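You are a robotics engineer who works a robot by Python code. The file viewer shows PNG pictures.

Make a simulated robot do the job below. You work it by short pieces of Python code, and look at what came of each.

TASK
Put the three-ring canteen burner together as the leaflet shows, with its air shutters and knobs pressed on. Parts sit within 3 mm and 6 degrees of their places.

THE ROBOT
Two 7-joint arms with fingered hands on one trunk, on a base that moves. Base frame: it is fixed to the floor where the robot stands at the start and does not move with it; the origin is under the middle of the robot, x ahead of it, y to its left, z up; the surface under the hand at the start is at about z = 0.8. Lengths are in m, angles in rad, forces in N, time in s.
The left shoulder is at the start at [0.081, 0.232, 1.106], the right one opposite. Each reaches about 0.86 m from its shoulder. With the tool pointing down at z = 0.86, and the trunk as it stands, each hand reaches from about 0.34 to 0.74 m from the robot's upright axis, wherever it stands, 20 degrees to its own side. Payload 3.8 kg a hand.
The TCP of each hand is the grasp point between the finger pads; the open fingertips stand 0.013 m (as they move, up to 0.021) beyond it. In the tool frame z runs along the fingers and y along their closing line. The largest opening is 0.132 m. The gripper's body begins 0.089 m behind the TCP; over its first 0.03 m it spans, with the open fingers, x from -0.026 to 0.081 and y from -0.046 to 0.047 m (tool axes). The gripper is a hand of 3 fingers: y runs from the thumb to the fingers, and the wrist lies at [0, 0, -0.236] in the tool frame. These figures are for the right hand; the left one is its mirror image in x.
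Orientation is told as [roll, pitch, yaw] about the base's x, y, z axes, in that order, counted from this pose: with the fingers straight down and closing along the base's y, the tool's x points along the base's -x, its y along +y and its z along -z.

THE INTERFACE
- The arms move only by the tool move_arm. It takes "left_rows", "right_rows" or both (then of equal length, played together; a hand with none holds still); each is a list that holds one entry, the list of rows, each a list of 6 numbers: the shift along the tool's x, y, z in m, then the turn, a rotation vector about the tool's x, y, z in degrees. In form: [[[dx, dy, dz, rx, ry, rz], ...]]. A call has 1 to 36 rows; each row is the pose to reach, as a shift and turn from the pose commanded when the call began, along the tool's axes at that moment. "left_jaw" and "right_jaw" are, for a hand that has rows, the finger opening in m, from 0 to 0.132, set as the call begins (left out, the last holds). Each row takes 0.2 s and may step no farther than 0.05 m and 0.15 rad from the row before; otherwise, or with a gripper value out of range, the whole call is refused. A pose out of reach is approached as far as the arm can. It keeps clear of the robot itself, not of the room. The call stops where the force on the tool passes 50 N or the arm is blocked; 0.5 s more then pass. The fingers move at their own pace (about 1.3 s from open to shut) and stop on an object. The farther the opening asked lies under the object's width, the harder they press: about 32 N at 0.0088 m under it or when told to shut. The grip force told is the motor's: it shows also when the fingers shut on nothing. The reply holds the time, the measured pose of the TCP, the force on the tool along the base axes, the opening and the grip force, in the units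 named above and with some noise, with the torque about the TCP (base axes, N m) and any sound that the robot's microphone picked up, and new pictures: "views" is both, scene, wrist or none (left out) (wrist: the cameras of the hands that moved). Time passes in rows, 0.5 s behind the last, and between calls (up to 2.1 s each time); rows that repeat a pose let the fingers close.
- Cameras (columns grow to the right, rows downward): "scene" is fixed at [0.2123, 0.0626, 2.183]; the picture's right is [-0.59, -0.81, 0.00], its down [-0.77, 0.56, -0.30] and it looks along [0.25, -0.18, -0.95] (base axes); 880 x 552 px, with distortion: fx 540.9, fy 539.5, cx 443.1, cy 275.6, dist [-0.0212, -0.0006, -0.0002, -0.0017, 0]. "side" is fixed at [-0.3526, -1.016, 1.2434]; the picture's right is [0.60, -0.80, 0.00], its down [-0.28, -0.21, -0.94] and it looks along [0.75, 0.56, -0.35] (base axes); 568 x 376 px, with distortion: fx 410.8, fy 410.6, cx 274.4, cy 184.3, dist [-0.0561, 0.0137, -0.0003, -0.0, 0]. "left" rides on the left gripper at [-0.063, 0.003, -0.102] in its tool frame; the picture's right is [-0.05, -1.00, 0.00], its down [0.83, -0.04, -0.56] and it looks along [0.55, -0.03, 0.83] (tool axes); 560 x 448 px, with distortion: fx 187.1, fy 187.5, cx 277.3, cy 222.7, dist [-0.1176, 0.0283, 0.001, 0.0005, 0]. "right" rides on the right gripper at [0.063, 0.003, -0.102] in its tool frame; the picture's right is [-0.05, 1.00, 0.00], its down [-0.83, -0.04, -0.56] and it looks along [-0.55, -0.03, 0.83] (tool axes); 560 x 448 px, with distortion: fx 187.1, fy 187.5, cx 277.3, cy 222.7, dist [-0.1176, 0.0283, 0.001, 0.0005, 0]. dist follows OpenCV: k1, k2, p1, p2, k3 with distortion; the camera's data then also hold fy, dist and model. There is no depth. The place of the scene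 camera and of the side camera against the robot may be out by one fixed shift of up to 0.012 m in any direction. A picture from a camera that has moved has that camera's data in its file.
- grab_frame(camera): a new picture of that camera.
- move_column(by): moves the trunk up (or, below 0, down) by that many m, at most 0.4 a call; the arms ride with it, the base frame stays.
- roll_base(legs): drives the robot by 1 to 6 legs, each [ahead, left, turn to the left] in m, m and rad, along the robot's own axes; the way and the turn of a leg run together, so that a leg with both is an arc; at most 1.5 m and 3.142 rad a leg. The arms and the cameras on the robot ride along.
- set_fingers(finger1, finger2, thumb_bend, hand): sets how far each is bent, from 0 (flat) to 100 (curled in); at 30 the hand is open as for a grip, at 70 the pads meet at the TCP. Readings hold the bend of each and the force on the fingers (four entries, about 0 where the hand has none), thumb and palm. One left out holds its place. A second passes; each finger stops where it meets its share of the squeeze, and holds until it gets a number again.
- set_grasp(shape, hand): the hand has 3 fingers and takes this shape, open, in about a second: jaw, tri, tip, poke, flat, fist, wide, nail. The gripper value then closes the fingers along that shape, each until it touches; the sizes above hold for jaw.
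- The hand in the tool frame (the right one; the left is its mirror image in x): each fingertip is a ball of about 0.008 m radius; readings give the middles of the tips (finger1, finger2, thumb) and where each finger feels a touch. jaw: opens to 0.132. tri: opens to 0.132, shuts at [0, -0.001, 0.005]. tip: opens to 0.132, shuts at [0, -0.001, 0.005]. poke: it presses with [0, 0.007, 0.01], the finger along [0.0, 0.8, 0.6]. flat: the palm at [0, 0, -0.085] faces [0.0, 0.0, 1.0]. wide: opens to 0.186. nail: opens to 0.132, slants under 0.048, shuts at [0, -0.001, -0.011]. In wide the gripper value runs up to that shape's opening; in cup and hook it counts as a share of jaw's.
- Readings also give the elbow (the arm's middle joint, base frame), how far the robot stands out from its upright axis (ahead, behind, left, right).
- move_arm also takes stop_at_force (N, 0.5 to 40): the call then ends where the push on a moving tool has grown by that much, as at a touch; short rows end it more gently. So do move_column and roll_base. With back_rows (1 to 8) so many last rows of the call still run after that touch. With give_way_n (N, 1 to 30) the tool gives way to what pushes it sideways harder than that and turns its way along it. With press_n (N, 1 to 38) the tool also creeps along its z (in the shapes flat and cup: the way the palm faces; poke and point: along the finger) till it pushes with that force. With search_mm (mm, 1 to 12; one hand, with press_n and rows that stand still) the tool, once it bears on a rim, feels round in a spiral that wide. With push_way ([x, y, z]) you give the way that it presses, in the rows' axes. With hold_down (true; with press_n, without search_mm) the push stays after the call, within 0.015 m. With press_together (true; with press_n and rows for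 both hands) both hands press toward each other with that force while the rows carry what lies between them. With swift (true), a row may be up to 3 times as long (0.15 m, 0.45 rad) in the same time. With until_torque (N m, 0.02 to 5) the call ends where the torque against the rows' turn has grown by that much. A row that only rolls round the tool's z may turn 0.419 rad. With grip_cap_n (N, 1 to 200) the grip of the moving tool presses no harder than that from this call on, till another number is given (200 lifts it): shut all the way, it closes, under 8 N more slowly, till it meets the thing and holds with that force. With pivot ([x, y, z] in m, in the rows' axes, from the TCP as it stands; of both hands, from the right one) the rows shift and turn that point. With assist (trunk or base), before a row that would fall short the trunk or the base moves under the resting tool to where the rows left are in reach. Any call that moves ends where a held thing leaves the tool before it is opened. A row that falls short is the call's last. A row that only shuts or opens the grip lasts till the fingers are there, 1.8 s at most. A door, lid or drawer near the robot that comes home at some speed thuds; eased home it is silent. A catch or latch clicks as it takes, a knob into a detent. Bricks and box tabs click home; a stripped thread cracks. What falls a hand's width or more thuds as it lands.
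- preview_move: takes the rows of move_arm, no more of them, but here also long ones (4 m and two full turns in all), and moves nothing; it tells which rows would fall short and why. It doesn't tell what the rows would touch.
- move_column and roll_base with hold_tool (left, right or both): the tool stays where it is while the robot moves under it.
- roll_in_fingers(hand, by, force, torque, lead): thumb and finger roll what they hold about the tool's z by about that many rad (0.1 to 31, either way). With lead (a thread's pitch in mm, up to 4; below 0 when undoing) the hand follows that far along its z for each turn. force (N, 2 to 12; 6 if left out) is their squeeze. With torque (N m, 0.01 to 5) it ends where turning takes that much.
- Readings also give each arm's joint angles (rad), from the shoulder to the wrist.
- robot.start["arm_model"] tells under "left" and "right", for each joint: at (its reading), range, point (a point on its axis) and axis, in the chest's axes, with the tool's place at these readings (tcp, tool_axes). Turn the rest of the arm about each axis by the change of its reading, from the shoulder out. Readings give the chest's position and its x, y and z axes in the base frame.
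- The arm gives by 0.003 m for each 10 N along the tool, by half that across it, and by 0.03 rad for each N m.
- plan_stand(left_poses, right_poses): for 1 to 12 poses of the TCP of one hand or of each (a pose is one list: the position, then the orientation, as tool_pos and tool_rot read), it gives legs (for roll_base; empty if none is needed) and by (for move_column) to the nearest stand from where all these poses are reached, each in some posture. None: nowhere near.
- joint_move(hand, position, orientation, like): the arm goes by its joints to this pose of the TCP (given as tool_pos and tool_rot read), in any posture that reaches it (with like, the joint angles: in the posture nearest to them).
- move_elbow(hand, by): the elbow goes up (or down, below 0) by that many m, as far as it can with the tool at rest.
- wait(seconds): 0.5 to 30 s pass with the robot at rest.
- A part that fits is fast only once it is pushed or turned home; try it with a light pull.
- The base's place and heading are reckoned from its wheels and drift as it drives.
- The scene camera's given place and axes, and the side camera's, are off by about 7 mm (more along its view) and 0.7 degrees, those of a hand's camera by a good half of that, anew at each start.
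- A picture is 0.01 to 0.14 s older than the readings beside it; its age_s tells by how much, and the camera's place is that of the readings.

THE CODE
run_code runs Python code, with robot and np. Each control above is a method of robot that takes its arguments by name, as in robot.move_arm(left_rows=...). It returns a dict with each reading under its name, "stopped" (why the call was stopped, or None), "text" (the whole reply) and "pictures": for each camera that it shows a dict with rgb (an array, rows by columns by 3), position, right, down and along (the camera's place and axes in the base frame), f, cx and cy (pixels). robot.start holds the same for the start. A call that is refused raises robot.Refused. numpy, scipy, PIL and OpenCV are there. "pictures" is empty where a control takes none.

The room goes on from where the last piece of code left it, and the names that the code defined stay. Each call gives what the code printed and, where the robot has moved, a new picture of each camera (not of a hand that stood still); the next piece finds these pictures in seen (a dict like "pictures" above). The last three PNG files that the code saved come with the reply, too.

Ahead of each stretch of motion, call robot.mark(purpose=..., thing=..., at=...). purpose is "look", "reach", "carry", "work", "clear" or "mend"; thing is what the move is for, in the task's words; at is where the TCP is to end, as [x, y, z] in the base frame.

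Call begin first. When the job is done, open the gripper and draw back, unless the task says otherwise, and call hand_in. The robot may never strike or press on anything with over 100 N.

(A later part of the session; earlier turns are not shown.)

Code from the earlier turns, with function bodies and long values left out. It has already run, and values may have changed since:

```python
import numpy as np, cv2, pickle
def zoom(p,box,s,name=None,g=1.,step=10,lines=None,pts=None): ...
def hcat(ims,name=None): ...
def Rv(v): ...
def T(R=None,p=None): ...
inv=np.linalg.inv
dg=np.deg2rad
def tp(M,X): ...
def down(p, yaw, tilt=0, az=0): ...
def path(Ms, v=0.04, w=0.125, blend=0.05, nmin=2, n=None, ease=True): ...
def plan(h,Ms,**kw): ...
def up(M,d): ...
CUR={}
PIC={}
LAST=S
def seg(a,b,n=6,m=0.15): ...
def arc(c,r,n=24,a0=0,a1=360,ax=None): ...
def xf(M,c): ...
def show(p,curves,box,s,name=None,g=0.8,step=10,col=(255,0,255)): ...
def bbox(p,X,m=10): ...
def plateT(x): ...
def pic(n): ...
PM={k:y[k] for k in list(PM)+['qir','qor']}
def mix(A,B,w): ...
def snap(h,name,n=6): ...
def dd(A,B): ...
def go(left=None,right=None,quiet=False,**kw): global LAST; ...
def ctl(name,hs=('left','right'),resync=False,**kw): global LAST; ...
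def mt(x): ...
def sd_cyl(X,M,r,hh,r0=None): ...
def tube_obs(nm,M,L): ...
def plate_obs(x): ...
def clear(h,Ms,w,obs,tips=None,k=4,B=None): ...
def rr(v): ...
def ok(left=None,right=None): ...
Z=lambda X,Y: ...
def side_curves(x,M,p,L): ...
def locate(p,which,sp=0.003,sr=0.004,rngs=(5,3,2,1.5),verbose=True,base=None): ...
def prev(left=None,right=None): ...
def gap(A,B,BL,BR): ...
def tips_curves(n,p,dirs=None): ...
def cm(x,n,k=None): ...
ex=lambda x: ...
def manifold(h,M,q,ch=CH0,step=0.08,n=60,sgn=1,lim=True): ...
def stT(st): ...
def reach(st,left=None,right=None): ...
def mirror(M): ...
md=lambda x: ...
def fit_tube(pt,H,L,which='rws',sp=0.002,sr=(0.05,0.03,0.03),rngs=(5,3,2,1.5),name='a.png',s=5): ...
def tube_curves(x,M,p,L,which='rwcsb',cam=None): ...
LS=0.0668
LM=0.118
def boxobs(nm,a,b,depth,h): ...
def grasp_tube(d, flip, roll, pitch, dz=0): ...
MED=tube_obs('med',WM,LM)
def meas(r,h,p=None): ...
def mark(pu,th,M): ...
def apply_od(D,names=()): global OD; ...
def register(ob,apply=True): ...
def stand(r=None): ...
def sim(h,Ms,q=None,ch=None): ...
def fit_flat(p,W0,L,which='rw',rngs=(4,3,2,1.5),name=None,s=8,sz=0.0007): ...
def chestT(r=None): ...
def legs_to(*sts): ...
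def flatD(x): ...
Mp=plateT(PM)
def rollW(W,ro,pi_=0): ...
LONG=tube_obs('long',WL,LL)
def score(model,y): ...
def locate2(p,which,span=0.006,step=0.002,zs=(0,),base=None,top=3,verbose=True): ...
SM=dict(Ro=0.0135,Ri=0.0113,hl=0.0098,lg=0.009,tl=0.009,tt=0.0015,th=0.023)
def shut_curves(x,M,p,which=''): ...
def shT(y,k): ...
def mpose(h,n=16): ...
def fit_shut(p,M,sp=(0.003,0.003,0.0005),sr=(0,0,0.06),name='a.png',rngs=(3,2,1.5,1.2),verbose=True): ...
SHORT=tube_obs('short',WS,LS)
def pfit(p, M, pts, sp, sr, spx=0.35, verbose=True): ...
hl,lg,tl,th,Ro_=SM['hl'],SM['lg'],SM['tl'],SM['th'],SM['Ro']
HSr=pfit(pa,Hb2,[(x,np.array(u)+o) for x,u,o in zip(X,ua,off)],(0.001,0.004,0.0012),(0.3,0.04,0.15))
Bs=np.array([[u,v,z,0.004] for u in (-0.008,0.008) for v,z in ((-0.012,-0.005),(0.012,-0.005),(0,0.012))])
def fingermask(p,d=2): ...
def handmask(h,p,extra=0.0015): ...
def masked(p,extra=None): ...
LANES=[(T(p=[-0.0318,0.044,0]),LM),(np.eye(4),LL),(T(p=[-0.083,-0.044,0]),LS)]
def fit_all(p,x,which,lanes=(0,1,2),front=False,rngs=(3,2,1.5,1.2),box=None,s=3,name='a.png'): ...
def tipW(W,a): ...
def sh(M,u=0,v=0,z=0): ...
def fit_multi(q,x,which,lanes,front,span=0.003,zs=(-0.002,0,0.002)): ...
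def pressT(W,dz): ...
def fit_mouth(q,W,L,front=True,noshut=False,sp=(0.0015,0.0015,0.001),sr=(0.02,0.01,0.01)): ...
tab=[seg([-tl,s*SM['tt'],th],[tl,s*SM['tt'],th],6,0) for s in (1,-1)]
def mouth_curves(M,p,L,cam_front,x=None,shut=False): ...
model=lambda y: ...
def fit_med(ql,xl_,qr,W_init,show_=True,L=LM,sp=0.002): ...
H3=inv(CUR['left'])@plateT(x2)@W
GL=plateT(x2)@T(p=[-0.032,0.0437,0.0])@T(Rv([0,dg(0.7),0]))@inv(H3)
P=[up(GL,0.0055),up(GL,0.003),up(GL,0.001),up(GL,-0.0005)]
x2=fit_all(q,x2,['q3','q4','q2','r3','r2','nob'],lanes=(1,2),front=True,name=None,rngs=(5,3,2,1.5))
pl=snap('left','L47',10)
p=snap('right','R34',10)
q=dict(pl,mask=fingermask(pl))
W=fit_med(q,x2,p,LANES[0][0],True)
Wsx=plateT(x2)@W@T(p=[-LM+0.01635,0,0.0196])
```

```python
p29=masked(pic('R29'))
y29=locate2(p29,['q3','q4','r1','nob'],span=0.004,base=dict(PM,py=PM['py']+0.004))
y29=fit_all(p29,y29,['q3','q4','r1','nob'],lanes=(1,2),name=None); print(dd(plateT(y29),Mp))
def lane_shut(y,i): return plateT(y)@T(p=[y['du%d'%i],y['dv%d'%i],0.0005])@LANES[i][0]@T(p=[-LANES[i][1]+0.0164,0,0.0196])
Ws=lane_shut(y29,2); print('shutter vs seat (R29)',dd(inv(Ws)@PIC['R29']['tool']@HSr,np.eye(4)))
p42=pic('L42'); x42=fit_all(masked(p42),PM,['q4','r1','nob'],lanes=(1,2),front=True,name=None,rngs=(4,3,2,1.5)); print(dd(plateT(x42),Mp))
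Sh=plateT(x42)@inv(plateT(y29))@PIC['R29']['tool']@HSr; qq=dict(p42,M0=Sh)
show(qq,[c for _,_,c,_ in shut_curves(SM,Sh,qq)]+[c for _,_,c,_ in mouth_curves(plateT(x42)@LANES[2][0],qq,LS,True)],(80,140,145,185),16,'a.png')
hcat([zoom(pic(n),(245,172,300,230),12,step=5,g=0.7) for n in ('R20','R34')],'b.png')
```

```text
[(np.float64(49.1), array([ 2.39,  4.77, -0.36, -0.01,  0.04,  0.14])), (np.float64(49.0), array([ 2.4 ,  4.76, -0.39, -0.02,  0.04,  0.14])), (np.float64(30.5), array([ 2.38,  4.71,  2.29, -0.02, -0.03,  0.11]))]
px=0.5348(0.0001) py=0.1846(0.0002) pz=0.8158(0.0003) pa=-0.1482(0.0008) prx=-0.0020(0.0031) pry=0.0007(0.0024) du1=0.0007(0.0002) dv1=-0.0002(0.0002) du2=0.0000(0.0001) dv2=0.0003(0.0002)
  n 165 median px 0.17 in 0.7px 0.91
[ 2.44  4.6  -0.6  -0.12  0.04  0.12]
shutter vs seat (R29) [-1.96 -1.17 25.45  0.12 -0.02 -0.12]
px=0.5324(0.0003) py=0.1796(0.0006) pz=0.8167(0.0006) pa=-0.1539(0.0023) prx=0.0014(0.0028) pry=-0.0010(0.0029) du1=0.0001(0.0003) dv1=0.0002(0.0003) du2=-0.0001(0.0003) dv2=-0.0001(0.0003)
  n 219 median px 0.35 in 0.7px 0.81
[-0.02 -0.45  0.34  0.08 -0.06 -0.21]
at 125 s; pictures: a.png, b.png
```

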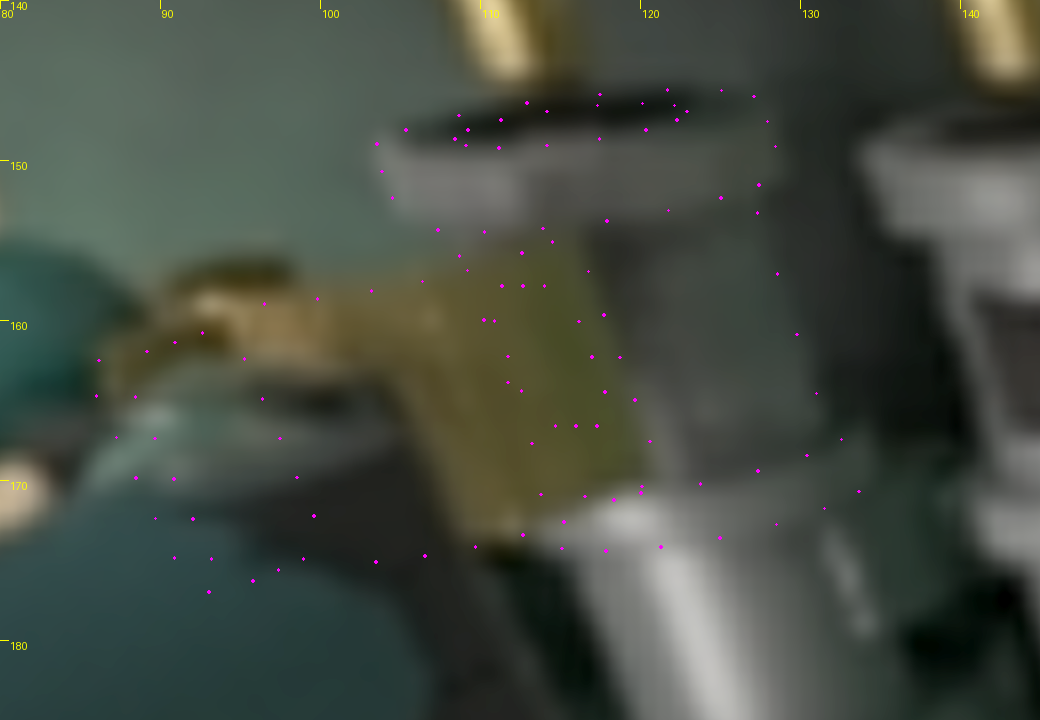

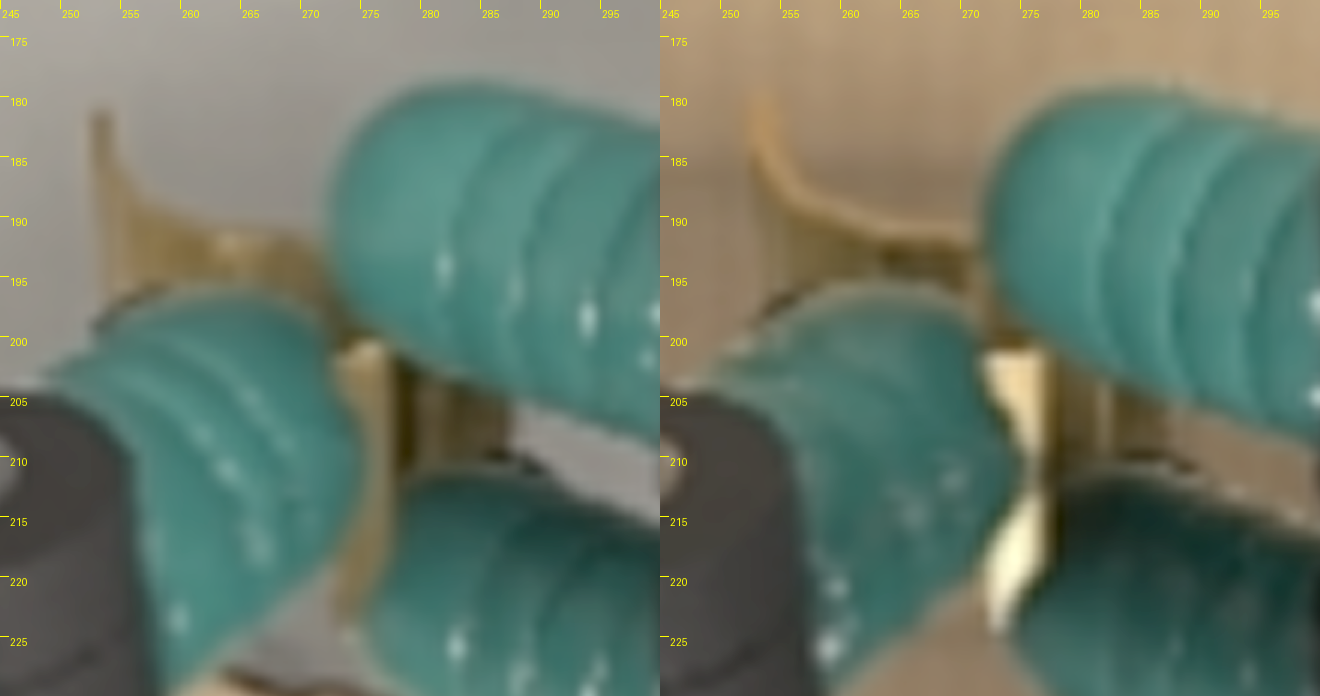

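```python
HSr=HSr@T(p=[-0.0007,0,0])
GR=Ws@inv(HSr)
Lpark=down([0.44,0.36,0.965],171.4)
c=CUR['left']; PLp=path([c,up(c,0.07),Lpark],v=0.035,blend=0.04,n=8); PLp+=[Lpark]*3
PRp=[CUR['right']]*2+plan('right',[up(GR,0.095),up(GR,0.019)],v=0.04,blend=0.05,n=9)
OB=plate_obs(PM)+MED+LONG+SHORT; DR=inv(plateT(y29)@inv(Mp))
print(clear('right',[DR@M for M in PRp],0,OB),clear('right',[DR@M@HSr for M in PRp],0,OB,B=Bs))
print(min(np.linalg.norm(tp(a,[0,0,-0.2])-tp(b,[0,0,-0.2])) for a,b in zip(PLp,PRp)))
ok(left=PLp,right=PRp)
mark('carry','air shutter',GR)
r=go(left=PLp,right=PRp)
pl=snap('left','L48',10); p=snap('right','R35',10); qr=masked(p)
yy=fit_all(qr,y29,['q3','q4','r1','nob'],lanes=(1,2),name=None); print(dd(plateT(yy),Mp))
Ws=lane_shut(yy,2); print('shutter vs seat',dd(inv(Ws)@CUR['right']@HSr,np.eye(4)))
x42=fit_all(dict(pl,mask=fingermask(pl)),PM,['q4','r1','nob'],lanes=(1,2),front=True,name=None,rngs=(4,3,2,1.5)); print(dd(plateT(x42),Mp))
Sh=plateT(x42)@inv(plateT(yy))@CUR['right']@HSr; qq=dict(pl,M0=Sh); cs=[c for _,_,c,_ in shut_curves(SM,Sh,qq)]+[c for _,_,c,_ in mouth_curves(plateT(x42)@LANES[2][0],qq,LS,True)][2:6]
b=bbox(qq,np.vstack([c[0] for c in cs]),6); show(qq,cs,b,16,'a.png')
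```

```text
[('q3', 12.4), ('shortcol', 19.3), ('shortris', 20.4), ('shorttube', 20.9)] [('shortcol', 2.2), ('shorttube', 3.9), ('noz', 14.5), ('longcol', 17.8)]
0.18331716059521044
every row is in reach
t=127.5 stopped: None
  left pos [0.4475, 0.349, 0.967] rot [-0.002, 0.001, 2.989] F [1.1, 1.2, -0.5] M [0.0, 0.01, 0.03] w 0.0087 g 0.1
     q [1.981, 1.567, -1.428, 2.002, -1.307, 1.518, 2.344] elbow [0.2426, 0.5693, 1.2105] ff [0.1, 0.0, 0.0, 0.0, 0.1, 0.0]
  right pos [0.4039, 0.1463, 0.8797] rot [0.137, -0.001, 3.091] F [1.0, -0.2, -0.3] M [0.0, 0.03, 0.01] w 0.0 g 20.3
     q [2.014, 0.326, -1.382, 1.494, -1.513, 1.621, 0.01] elbow [0.3655, -0.1182, 1.1371] ff [15.4, 7.2, 0.0, 0.1, 21.5, 0.1]
  > left joints allow a turn about the tool's z of: [5.236, -0.698]
  > right joints allow a turn about the tool's z of: [2.967, -2.967]
     meas [0.4398 0.3598 0.9674] minus goal [-0.18 -0.24  2.4   0.11 -0.12  0.09] 
     meas [0.3977 0.1582 0.8798] minus goal [-0.63 -3.41  0.71  0.01 -0.12 -0.07] 
px=0.5348(0.0001) py=0.1865(0.0002) pz=0.8160(0.0003) pa=-0.1464(0.0009) prx=-0.0039(0.0030) pry=0.0009(0.0025) du1=0.0008(0.0002) dv1=-0.0002(0.0002) du2=0.0001(0.0002) dv2=0.0002(0.0002)
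  n 152 median px 0.21 in 0.7px 0.89
[ 2.4   6.43 -0.35 -0.22  0.05  0.22]
shutter vs seat [ 0.09 -1.59 18.68  0.11  0.   -0.11]
px=0.5314(0.0003) py=0.1794(0.0006) pz=0.8149(0.0006) pa=-0.1547(0.0025) prx=0.0007(0.0032) pry=-0.0029(0.0029) du1=0.0002(0.0003) dv1=0.0003(0.0003) du2=-0.0000(0.0003) dv2=-0.0002(0.0003)
  n 218 median px 0.36 in 0.7px 0.75
[-1.   -0.62 -1.54  0.04 -0.17 -0.25]
at 128 s; pictures: scene, right, left, side, a.png
```

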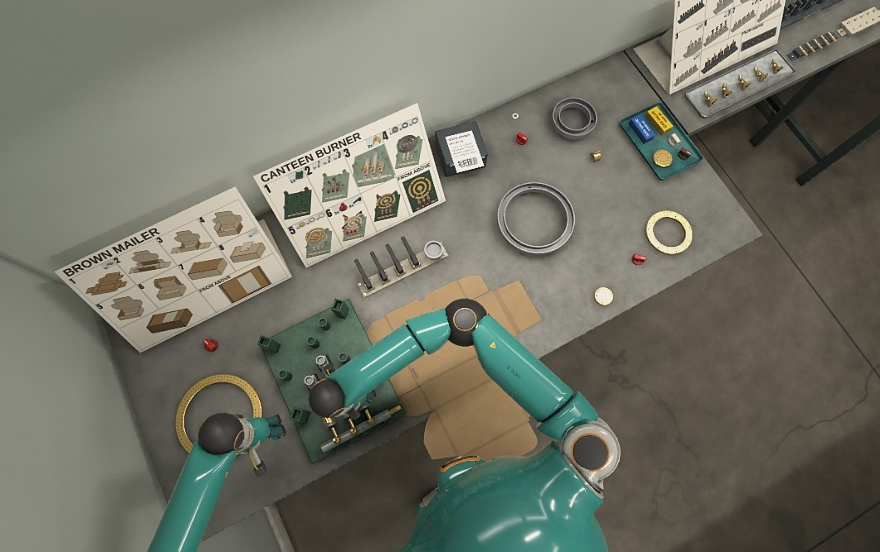

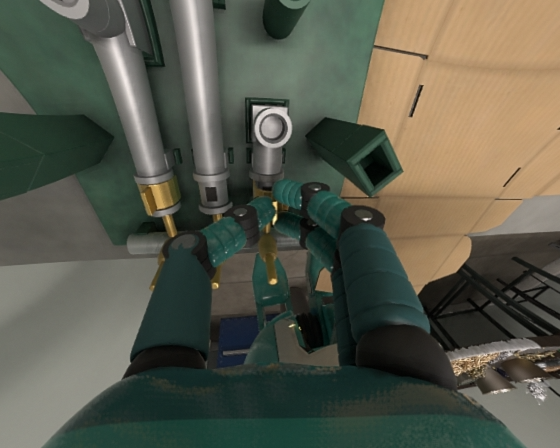

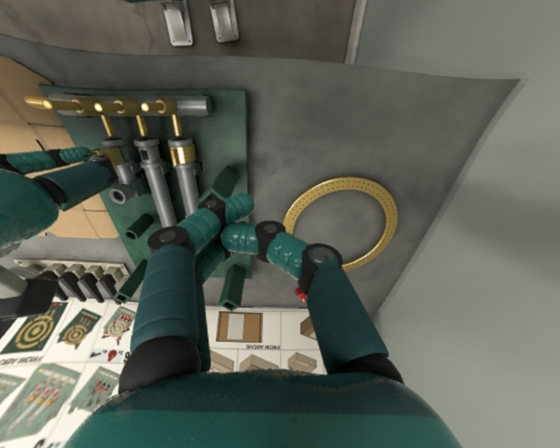

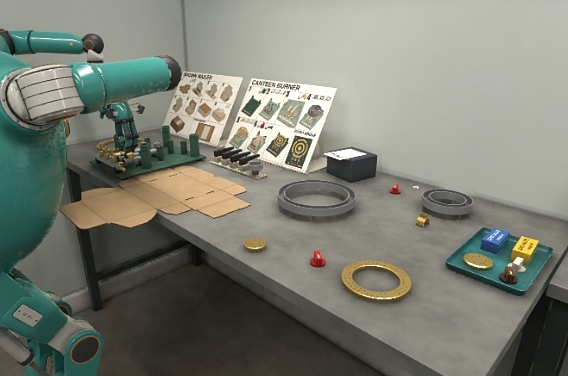

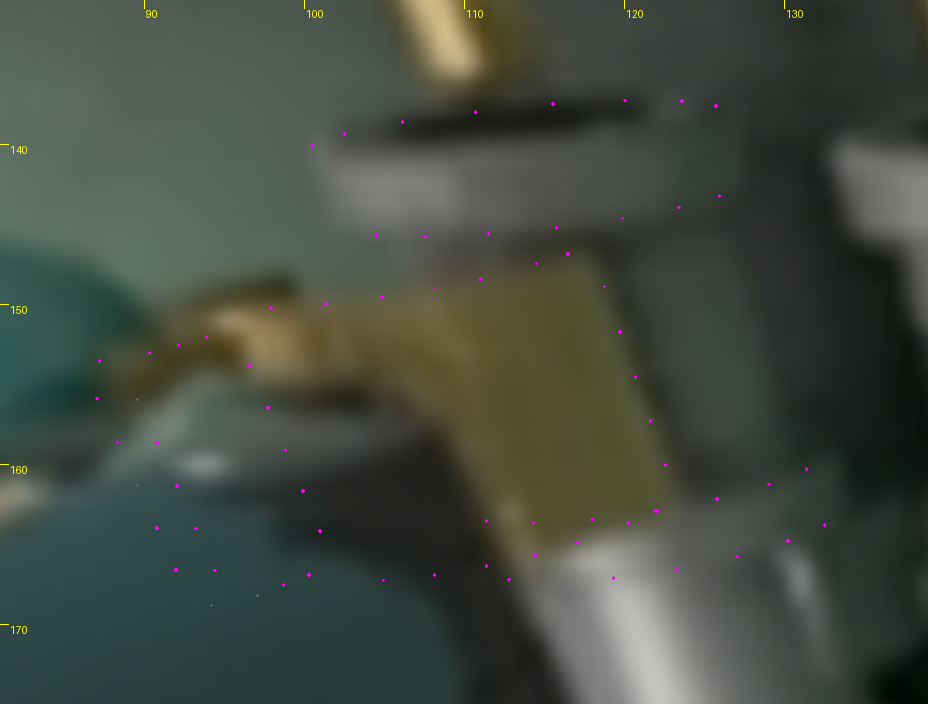

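```python
GR=sh(Ws@inv(HSr),-0.0002,0.0002,0)
P=[up(GR,d) for d in (0.0165,0.012,0.008,0.0045)]
mark('work','air shutter',GR)
r=go(right=P,stop_at_force=4)
pl=snap('left','L49',10); p=snap('right','R36',10); qr=masked(p)
yy=fit_all(qr,yy,['q3','q4','r1','nob'],lanes=(1,2),name=None); print(dd(plateT(yy),Mp))
Ws=lane_shut(yy,2); print('shutter vs seat',dd(inv(Ws)@CUR['right']@HSr,np.eye(4)))
hcat([zoom(pl,(85,130,145,205),10,g=0.7),zoom(p,(235,150,315,240),9,g=0.7)],'a.png')
```

```text
t=128.7 stopped: stopped in row 3 (right hand): the force on the tool changed by as much as was asked; the commanded pose now lies on the row's line, as far along as the tool got
  right pos [0.4023, 0.1494, 0.8739] rot [0.137, -0.001, 3.091] F [-0.2, -0.4, 0.2] M [-0.02, 0.01, -0.02] w 0.0 g 20.3
     q [2.011, 0.318, -1.388, 1.485, -1.52, 1.618, 0.01] elbow [0.3649, -0.1161, 1.137] ff [17.4, 7.3, 0.0, 0.0, 21.6, 0.0]
  > right joints allow a turn about the tool's z of: [2.967, -2.967]
  > stopped in row 3 (right hand): the force on the tool changed by as much as was asked; the commanded pose now lies on the row's line, as far along as the tool got
     meas [0.3964 0.1609 0.8741] minus goal [-1.85 -2.48  9.21  0.08 -0.09 -0.17] RESYNC
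px=0.5340(0.0002) py=0.1857(0.0003) pz=0.8153(0.0005) pa=-0.1375(0.0015) prx=-0.0043(0.0034) pry=0.0004(0.0034) du1=0.0001(0.0002) dv1=-0.0000(0.0003) du2=0.0001(0.0002) dv2=0.0001(0.0003)
  n 101 median px 0.48 in 0.7px 0.68
[ 1.57  5.66 -1.13 -0.25  0.03  0.73]
shutter vs seat [-1.32 -0.41 14.53  0.11 -0.04 -0.68]
at 129 s; pictures: scene, right, side, a.png
```

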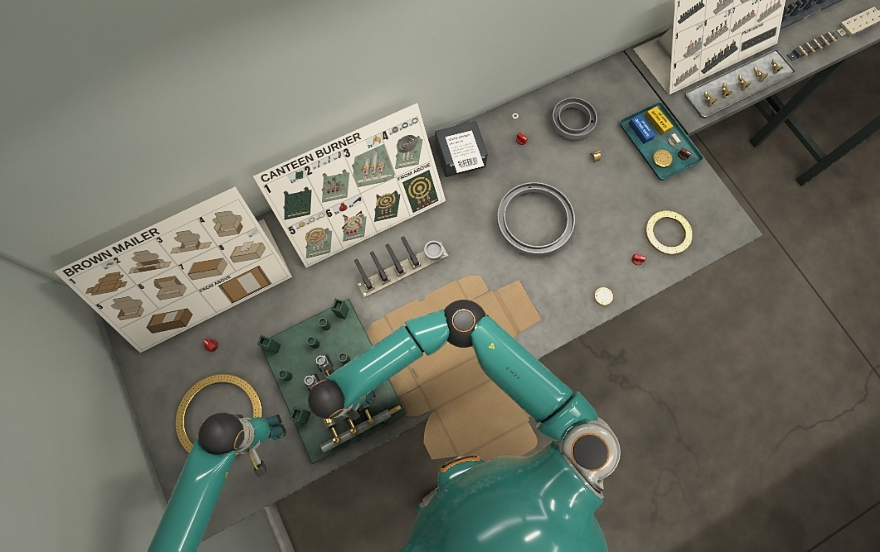

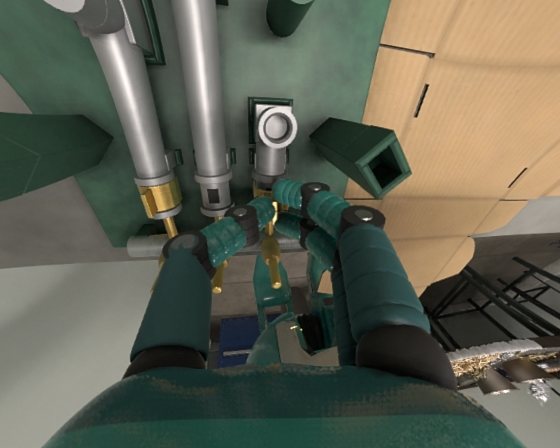

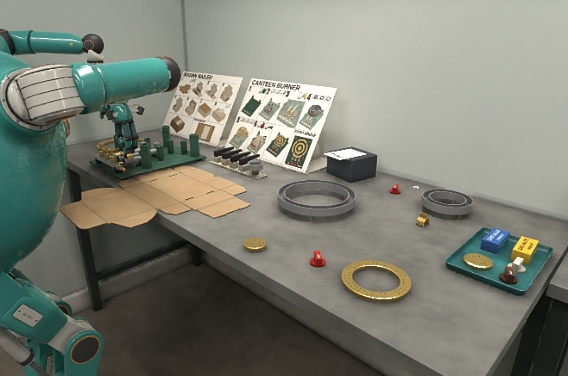

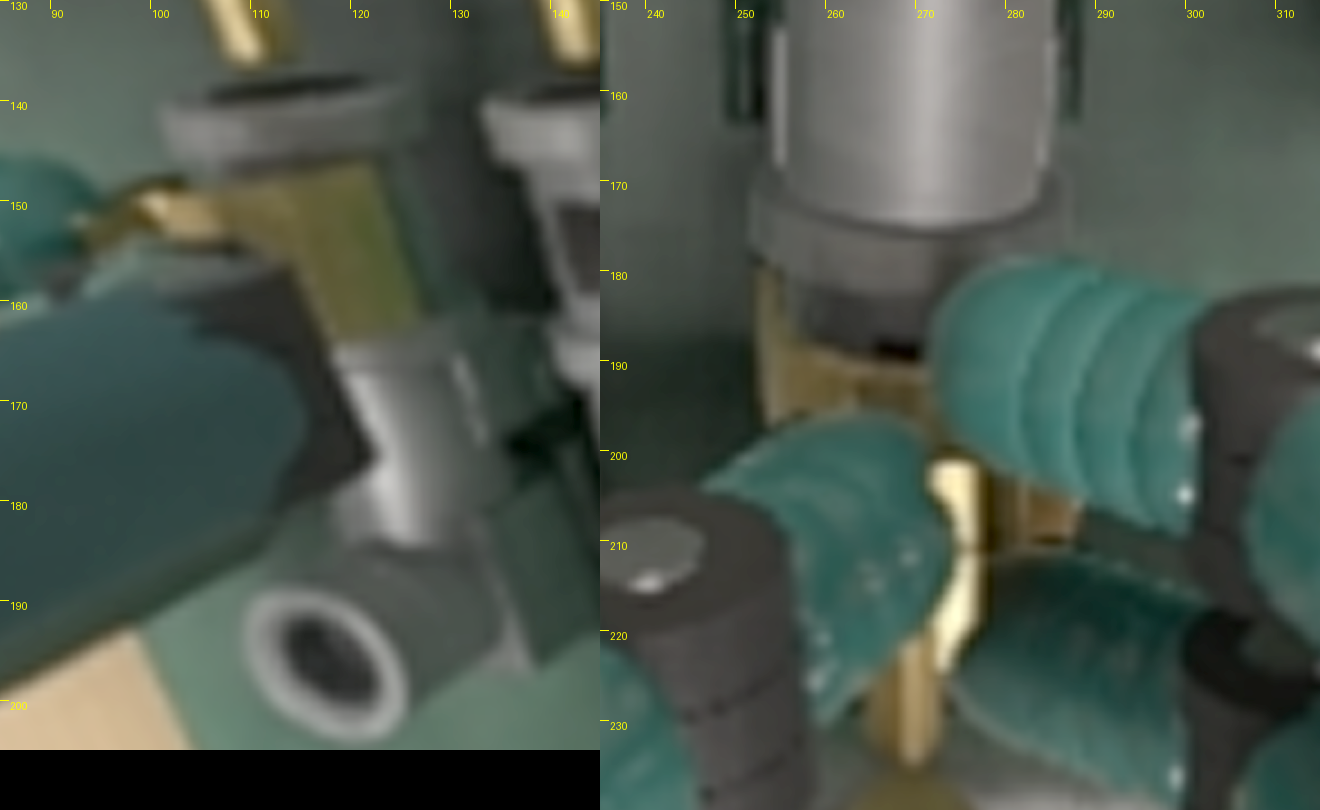

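```python
yy=locate2(qr,['q3','q4','r1','nob'],span=0.002,step=0.001,zs=(-0.001,0.001),base=dict(y29,px=0.534,py=0.1845))
yy=fit_all(qr,yy,['q3','q4','r1','nob'],lanes=(1,2),name=None); print(dd(plateT(yy),Mp))
Ws=lane_shut(yy,2); print('shutter vs seat',dd(inv(Ws)@CUR['right']@HSr,np.eye(4)))
Sr=CUR['right']@HSr
def shut_edges(M):
    ax=([0,1.,0],[0,0,1.]); o=[]
    for s in (1,-1):
        o+=[arc([s*hl,0,0],SM['Ro'],12,0,180,ax)]
        for t in (1,-1): o+=[seg([s*hl,t*SM['Ro'],0],[s*hl,t*SM['Ro'],-lg],4,0)]
        o+=[seg([-hl,s*SM['Ro'],-lg],[hl,s*SM['Ro'],-lg],6,0),seg([-tl,s*SM['tt'],th],[tl,s*SM['tt'],th],6,0)]
    return [xf(M,c) for c in o]
Wt=plateT(yy)@T(p=[yy['du2'],yy['dv2'],0.0005])@LANES[2][0]
a=show(p,shut_edges(Sr),(240,160,305,230),11,g=0.6); b=show(p,[c for _,_,c,_ in mouth_curves(Wt,p,LS,False)],(240,160,305,230),11,g=0.6); hcat([a,b],'a.png')
pl=snap('left','L49',20); Dl=plateT(x42)@inv(plateT(yy))
hcat([show(pl,shut_edges(Dl@Sr),(88,132,138,175),15,g=0.6),show(pl,[c for _,_,c,_ in mouth_curves(Dl@Wt,pl,LS,True)],(88,132,138,175),15,g=0.6)],'b.png')
```

```text
[(np.float64(46.8), array([ 0.57,  3.75, -0.66, -0.03,  0.02,  0.24])), (np.float64(46.7), array([ 0.56,  3.75, -0.66, -0.03,  0.02,  0.24])), (np.float64(46.6), array([ 0.57,  3.78, -0.61, -0.02,  0.01,  0.24]))]
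px=0.5331(0.0001) py=0.1834(0.0002) pz=0.8155(0.0003) pa=-0.1463(0.0009) prx=-0.0036(0.0031) pry=-0.0016(0.0026) du1=0.0008(0.0002) dv1=-0.0001(0.0002) du2=-0.0004(0.0001) dv2=-0.0002(0.0002)
  n 146 median px 0.2 in 0.7px 0.92
[ 0.66  3.4  -0.92 -0.21 -0.09  0.23]
shutter vs seat [ 0.2   1.17 14.62  0.06  0.06 -0.18]
at 129 s; pictures: a.png, b.png
```

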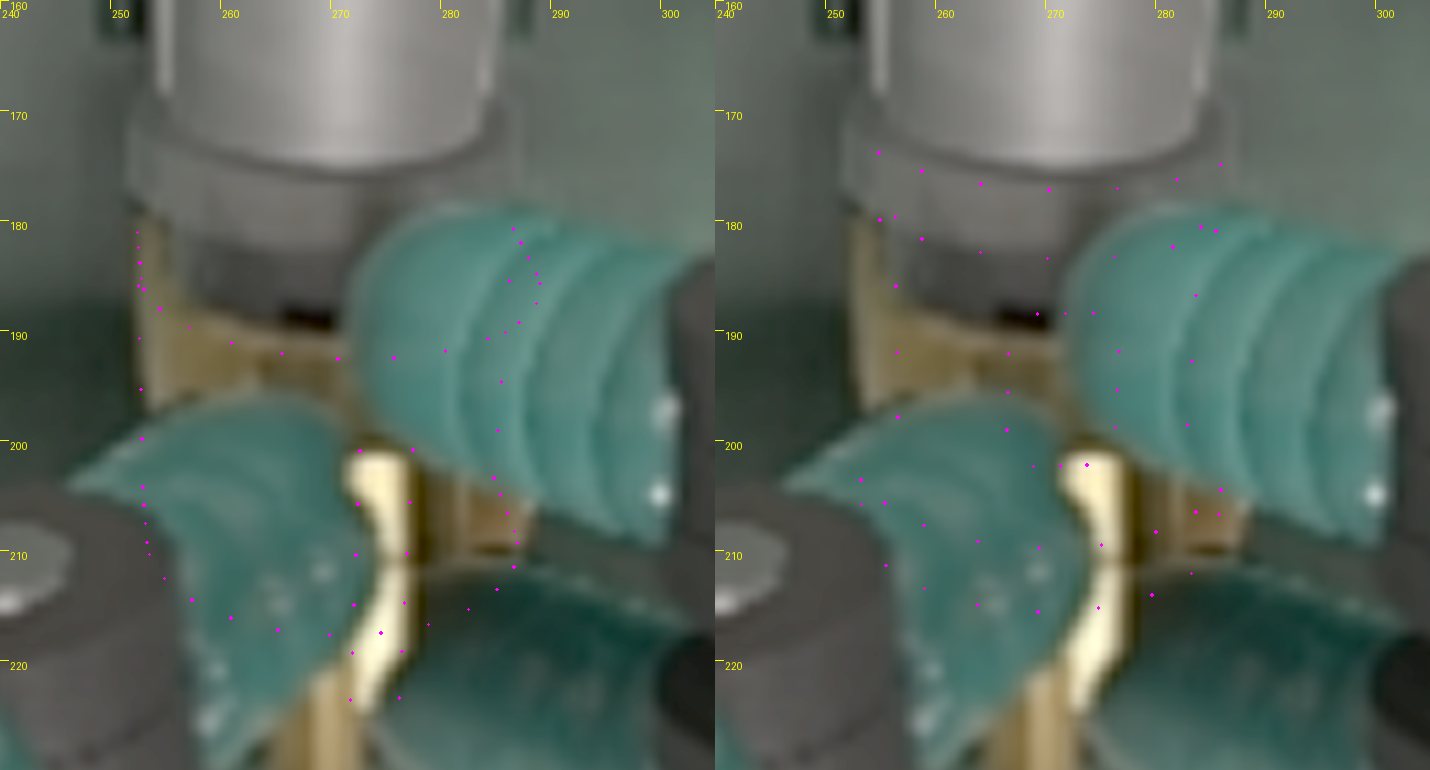

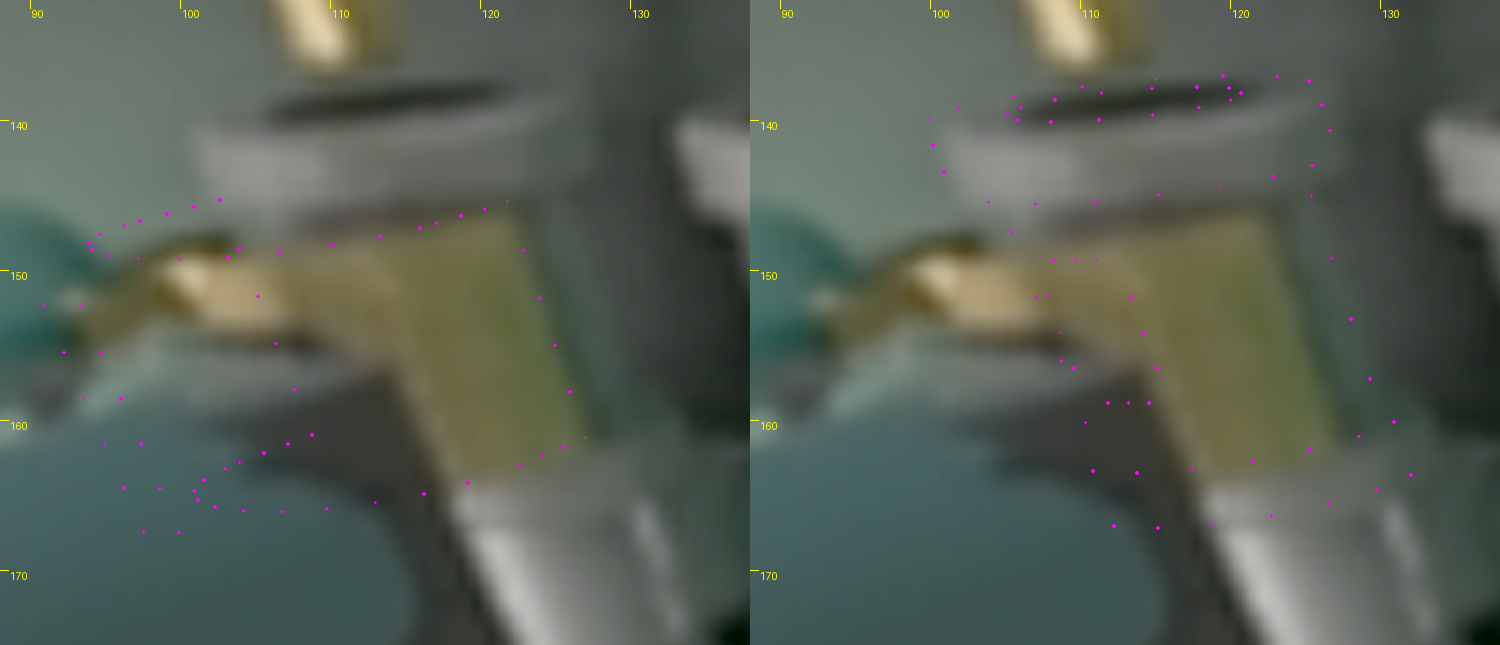

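```python
CUR['right']=up(GR,0.0135); GR=sh(GR,-0.0001,-0.0012,0)
P=[up(GR,d) for d in (0.0135,0.011,0.008,0.0045)]
r=go(right=P,stop_at_force=4)
pl=snap('left','L50',10); p=snap('right','R37',10); qr=masked(p)
hcat([zoom(pl,(85,130,145,205),10,g=0.7),zoom(p,(235,150,315,240),9,g=0.7)],'a.png')
```

```text
t=130.2 stopped: stopped in row 4 (right hand): the force on the tool changed by as much as was asked; the commanded pose now lies on the row's line, as far along as the tool got
  right pos [0.4035, 0.1476, 0.872] rot [0.137, -0.003, 3.089] F [-0.7, 0.0, 0.9] M [-0.03, -0.01, -0.03] w 0.0 g 20.2
     q [2.004, 0.318, -1.391, 1.489, -1.525, 1.613, 0.012] elbow [0.3636, -0.113, 1.1317] ff [18.2, 7.4, 0.0, 0.0, 21.2, 0.0]
  > right joints allow a turn about the tool's z of: [2.967, -2.967]
  > stopped in row 4 (right hand): the force on the tool changed by as much as was asked; the commanded pose now lies on the row's line, as far along as the tool got
     meas [0.3965 0.1596 0.8722] minus goal [-1.49 -2.6   7.28  0.06 -0.02 -0.23] RESYNC
at 130 s; pictures: scene, right, side, a.png
```

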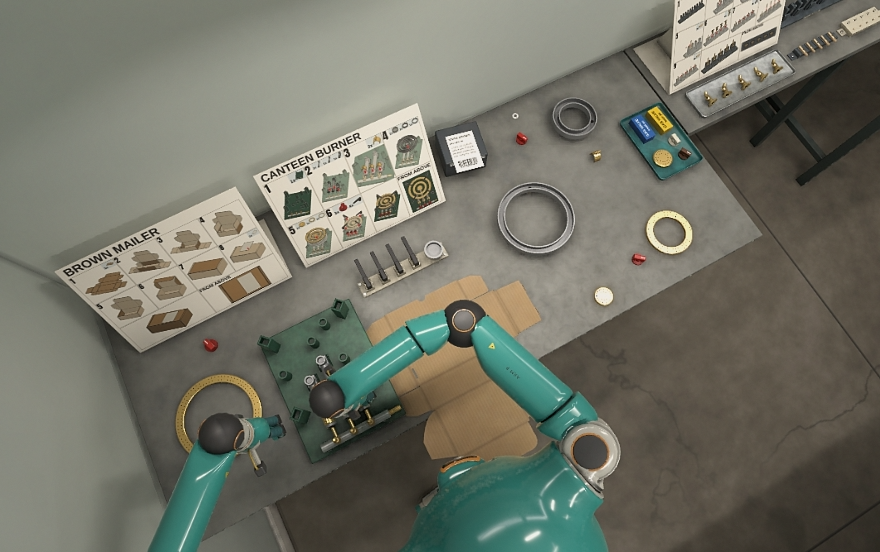

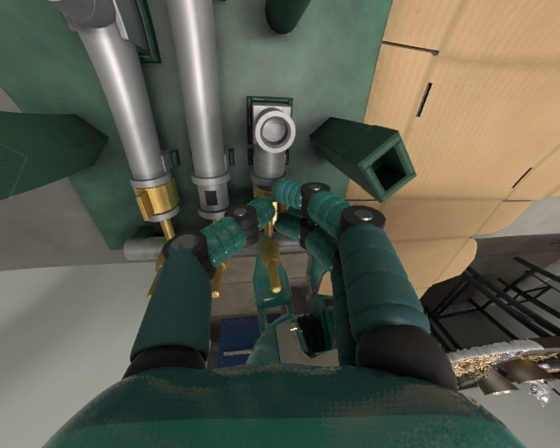

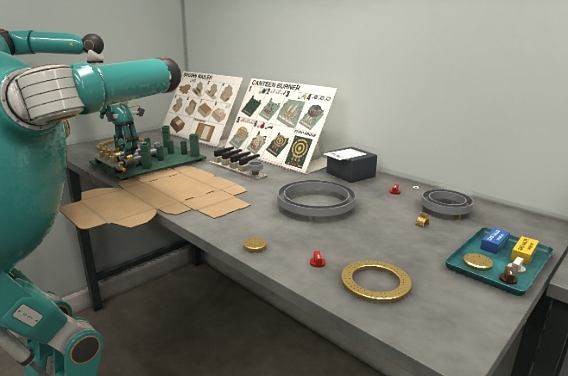

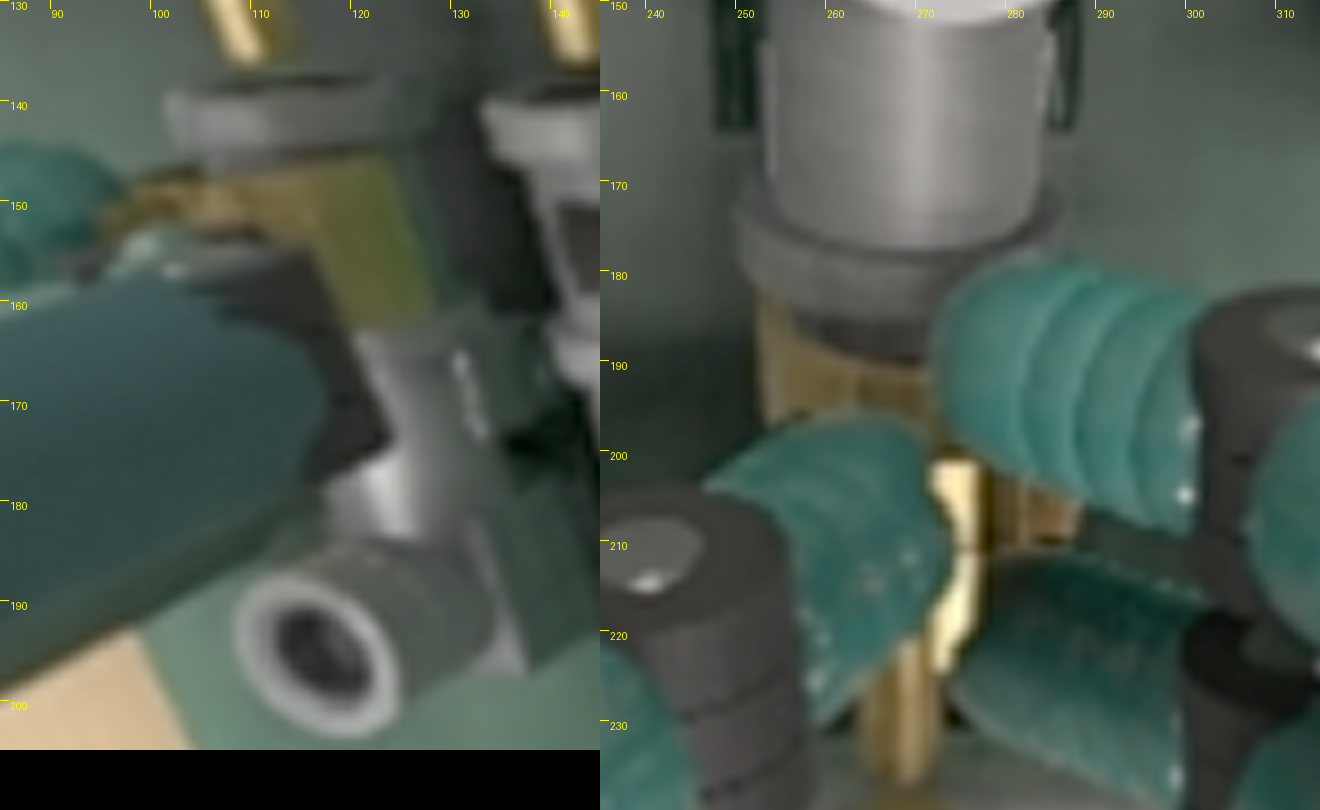

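```python
CUR['right']=up(GR,0.0112)
r=go(right=[up(GR,0.0118)],right_jaw=0.010)
pl=snap('left','L51',10); p=snap('right','R38',10); qr=masked(p)
hcat([zoom(pl,(85,130,145,205),10,g=0.7),zoom(p,(235,150,315,240),9,g=0.7)],'a.png')
```

```text
t=131.4 stopped: None
  right pos [0.4036, 0.1481, 0.8719] rot [0.135, -0.003, 3.091] F [0.0, 0.5, -0.2] M [0.01, -0.01, 0.02] w 0.0094 g 0.0
     q [2.004, 0.318, -1.391, 1.489, -1.525, 1.611, 0.012] elbow [0.3636, -0.113, 1.1317] ff [6.8, 0.5, 0.0, 0.1, 0.0, 0.1]
  > right joints allow a turn about the tool's z of: [2.967, -2.967]
     meas [0.3967 0.1601 0.8721] minus goal [-1.35 -2.15 -0.15  0.15 -0.04 -0.12]
at 132 s; pictures: scene, right, side, a.png
```

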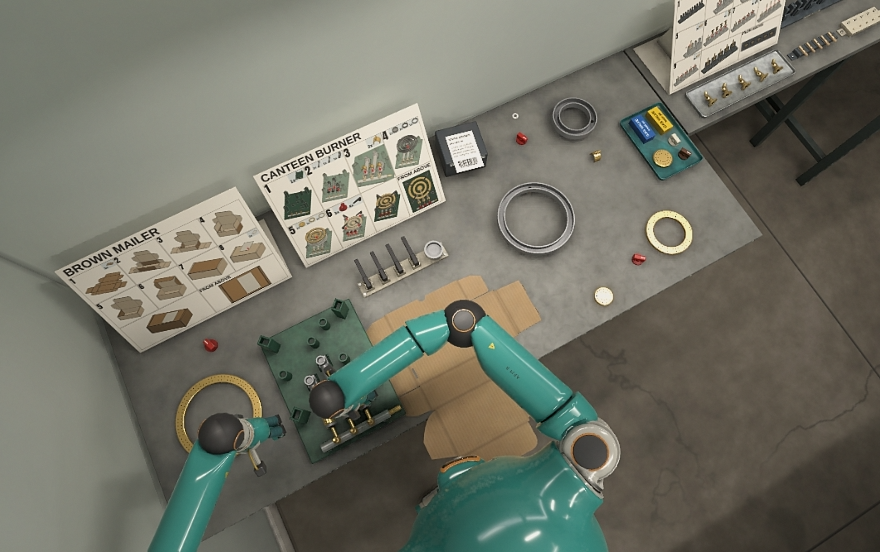

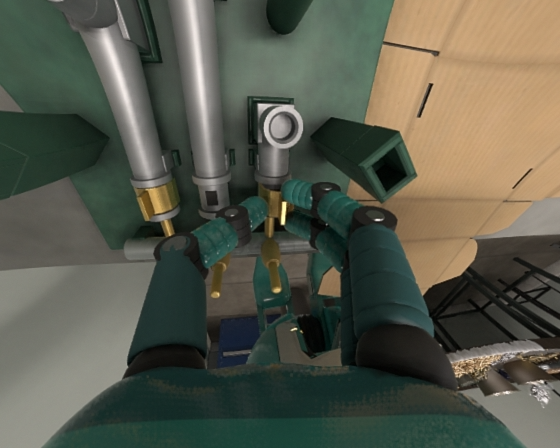

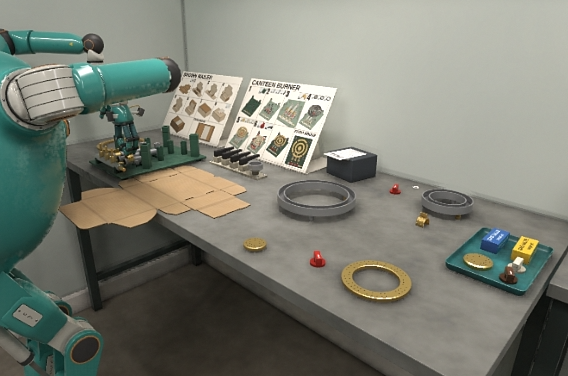

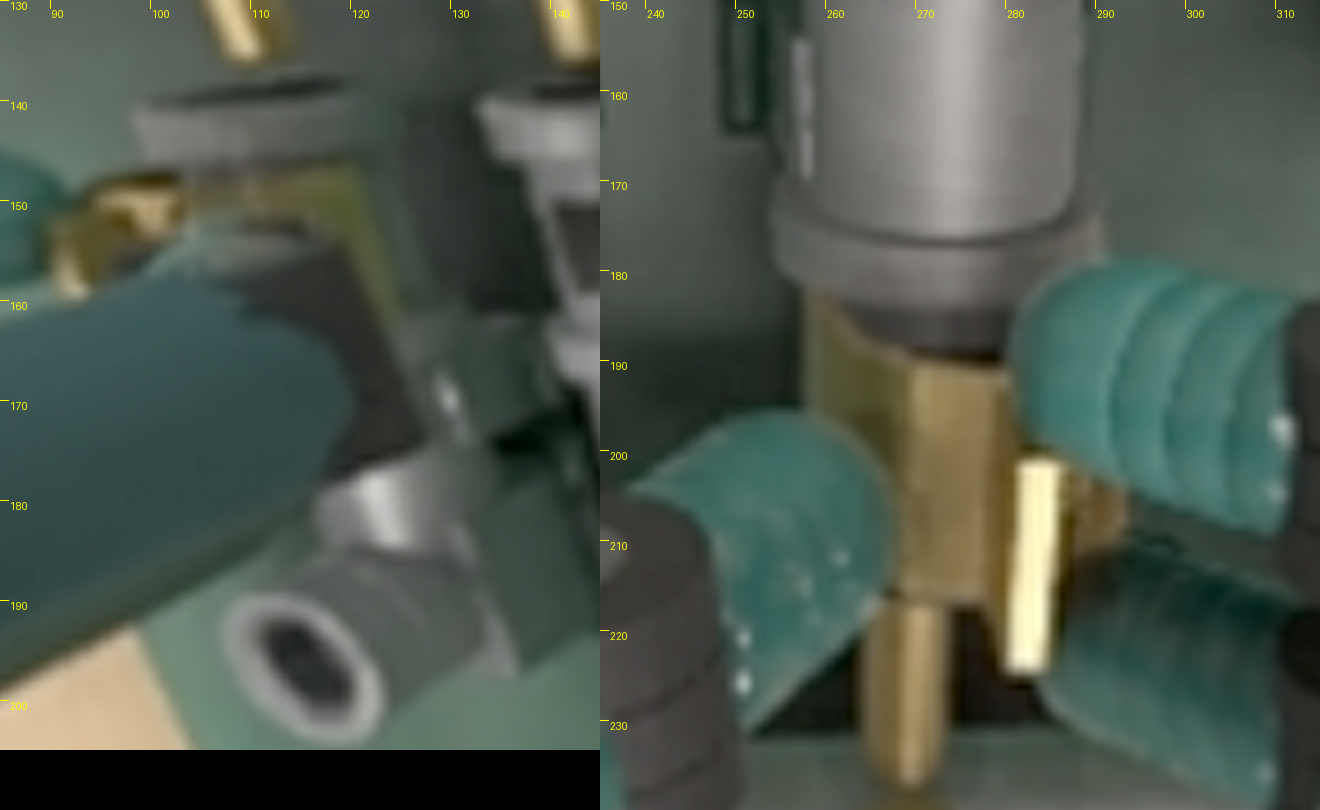

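```python
print(LAST['right_touch'],LAST['right_fingertips'])
c=CUR['right']
P=[sh(c,0,0.0025,-0.0003),sh(c,0,0.0052,-0.0008),sh(c,0,0.0055,-0.003),sh(c,0,0.0055,-0.0055),sh(c,0,0.0055,-0.008)]
mark('mend','air shutter',P[-1])
r=go(right=P,stop_at_force=4)
print(LAST.get('right_touch'))
pl=snap('left','L52',10); p=snap('right','R39',10); qr=masked(p)
hcat([zoom(pl,(85,130,145,205),10,g=0.7),zoom(p,(235,100,315,240),6,g=0.7)],'a.png')
```

```text
[[0.0072, 0.0115, 0.012], [-0.0114, 0.0061, 0.0036], None] [[0.0124, 0.012, 0.0056], [-0.0115, 0.0131, 0.0054], [0.0004, -0.0131, 0.0043]]
t=132.9 stopped: None
  right pos [0.403, 0.1535, 0.8641] rot [0.135, -0.001, 3.091] F [-0.3, 0.9, 0.0] M [0.01, 0.01, 0.01] w 0.009 g 0.1
     q [1.995, 0.297, -1.401, 1.466, -1.536, 1.6, 0.007] elbow [0.3655, -0.1089, 1.128] ff [7.7, 1.1, 0.1, 0.0, 0.0, 0.0]
  > right joints allow a turn about the tool's z of: [2.967, -2.967]
     meas [0.3966 0.1648 0.8633] minus goal [-2.26 -2.91 -0.92  0.13 -0.15 -0.16] 
[[0.0072, 0.0128, 0.0143], [-0.0091, 0.0076, 0.0086], None]
at 133 s; pictures: scene, right, side, a.png
```

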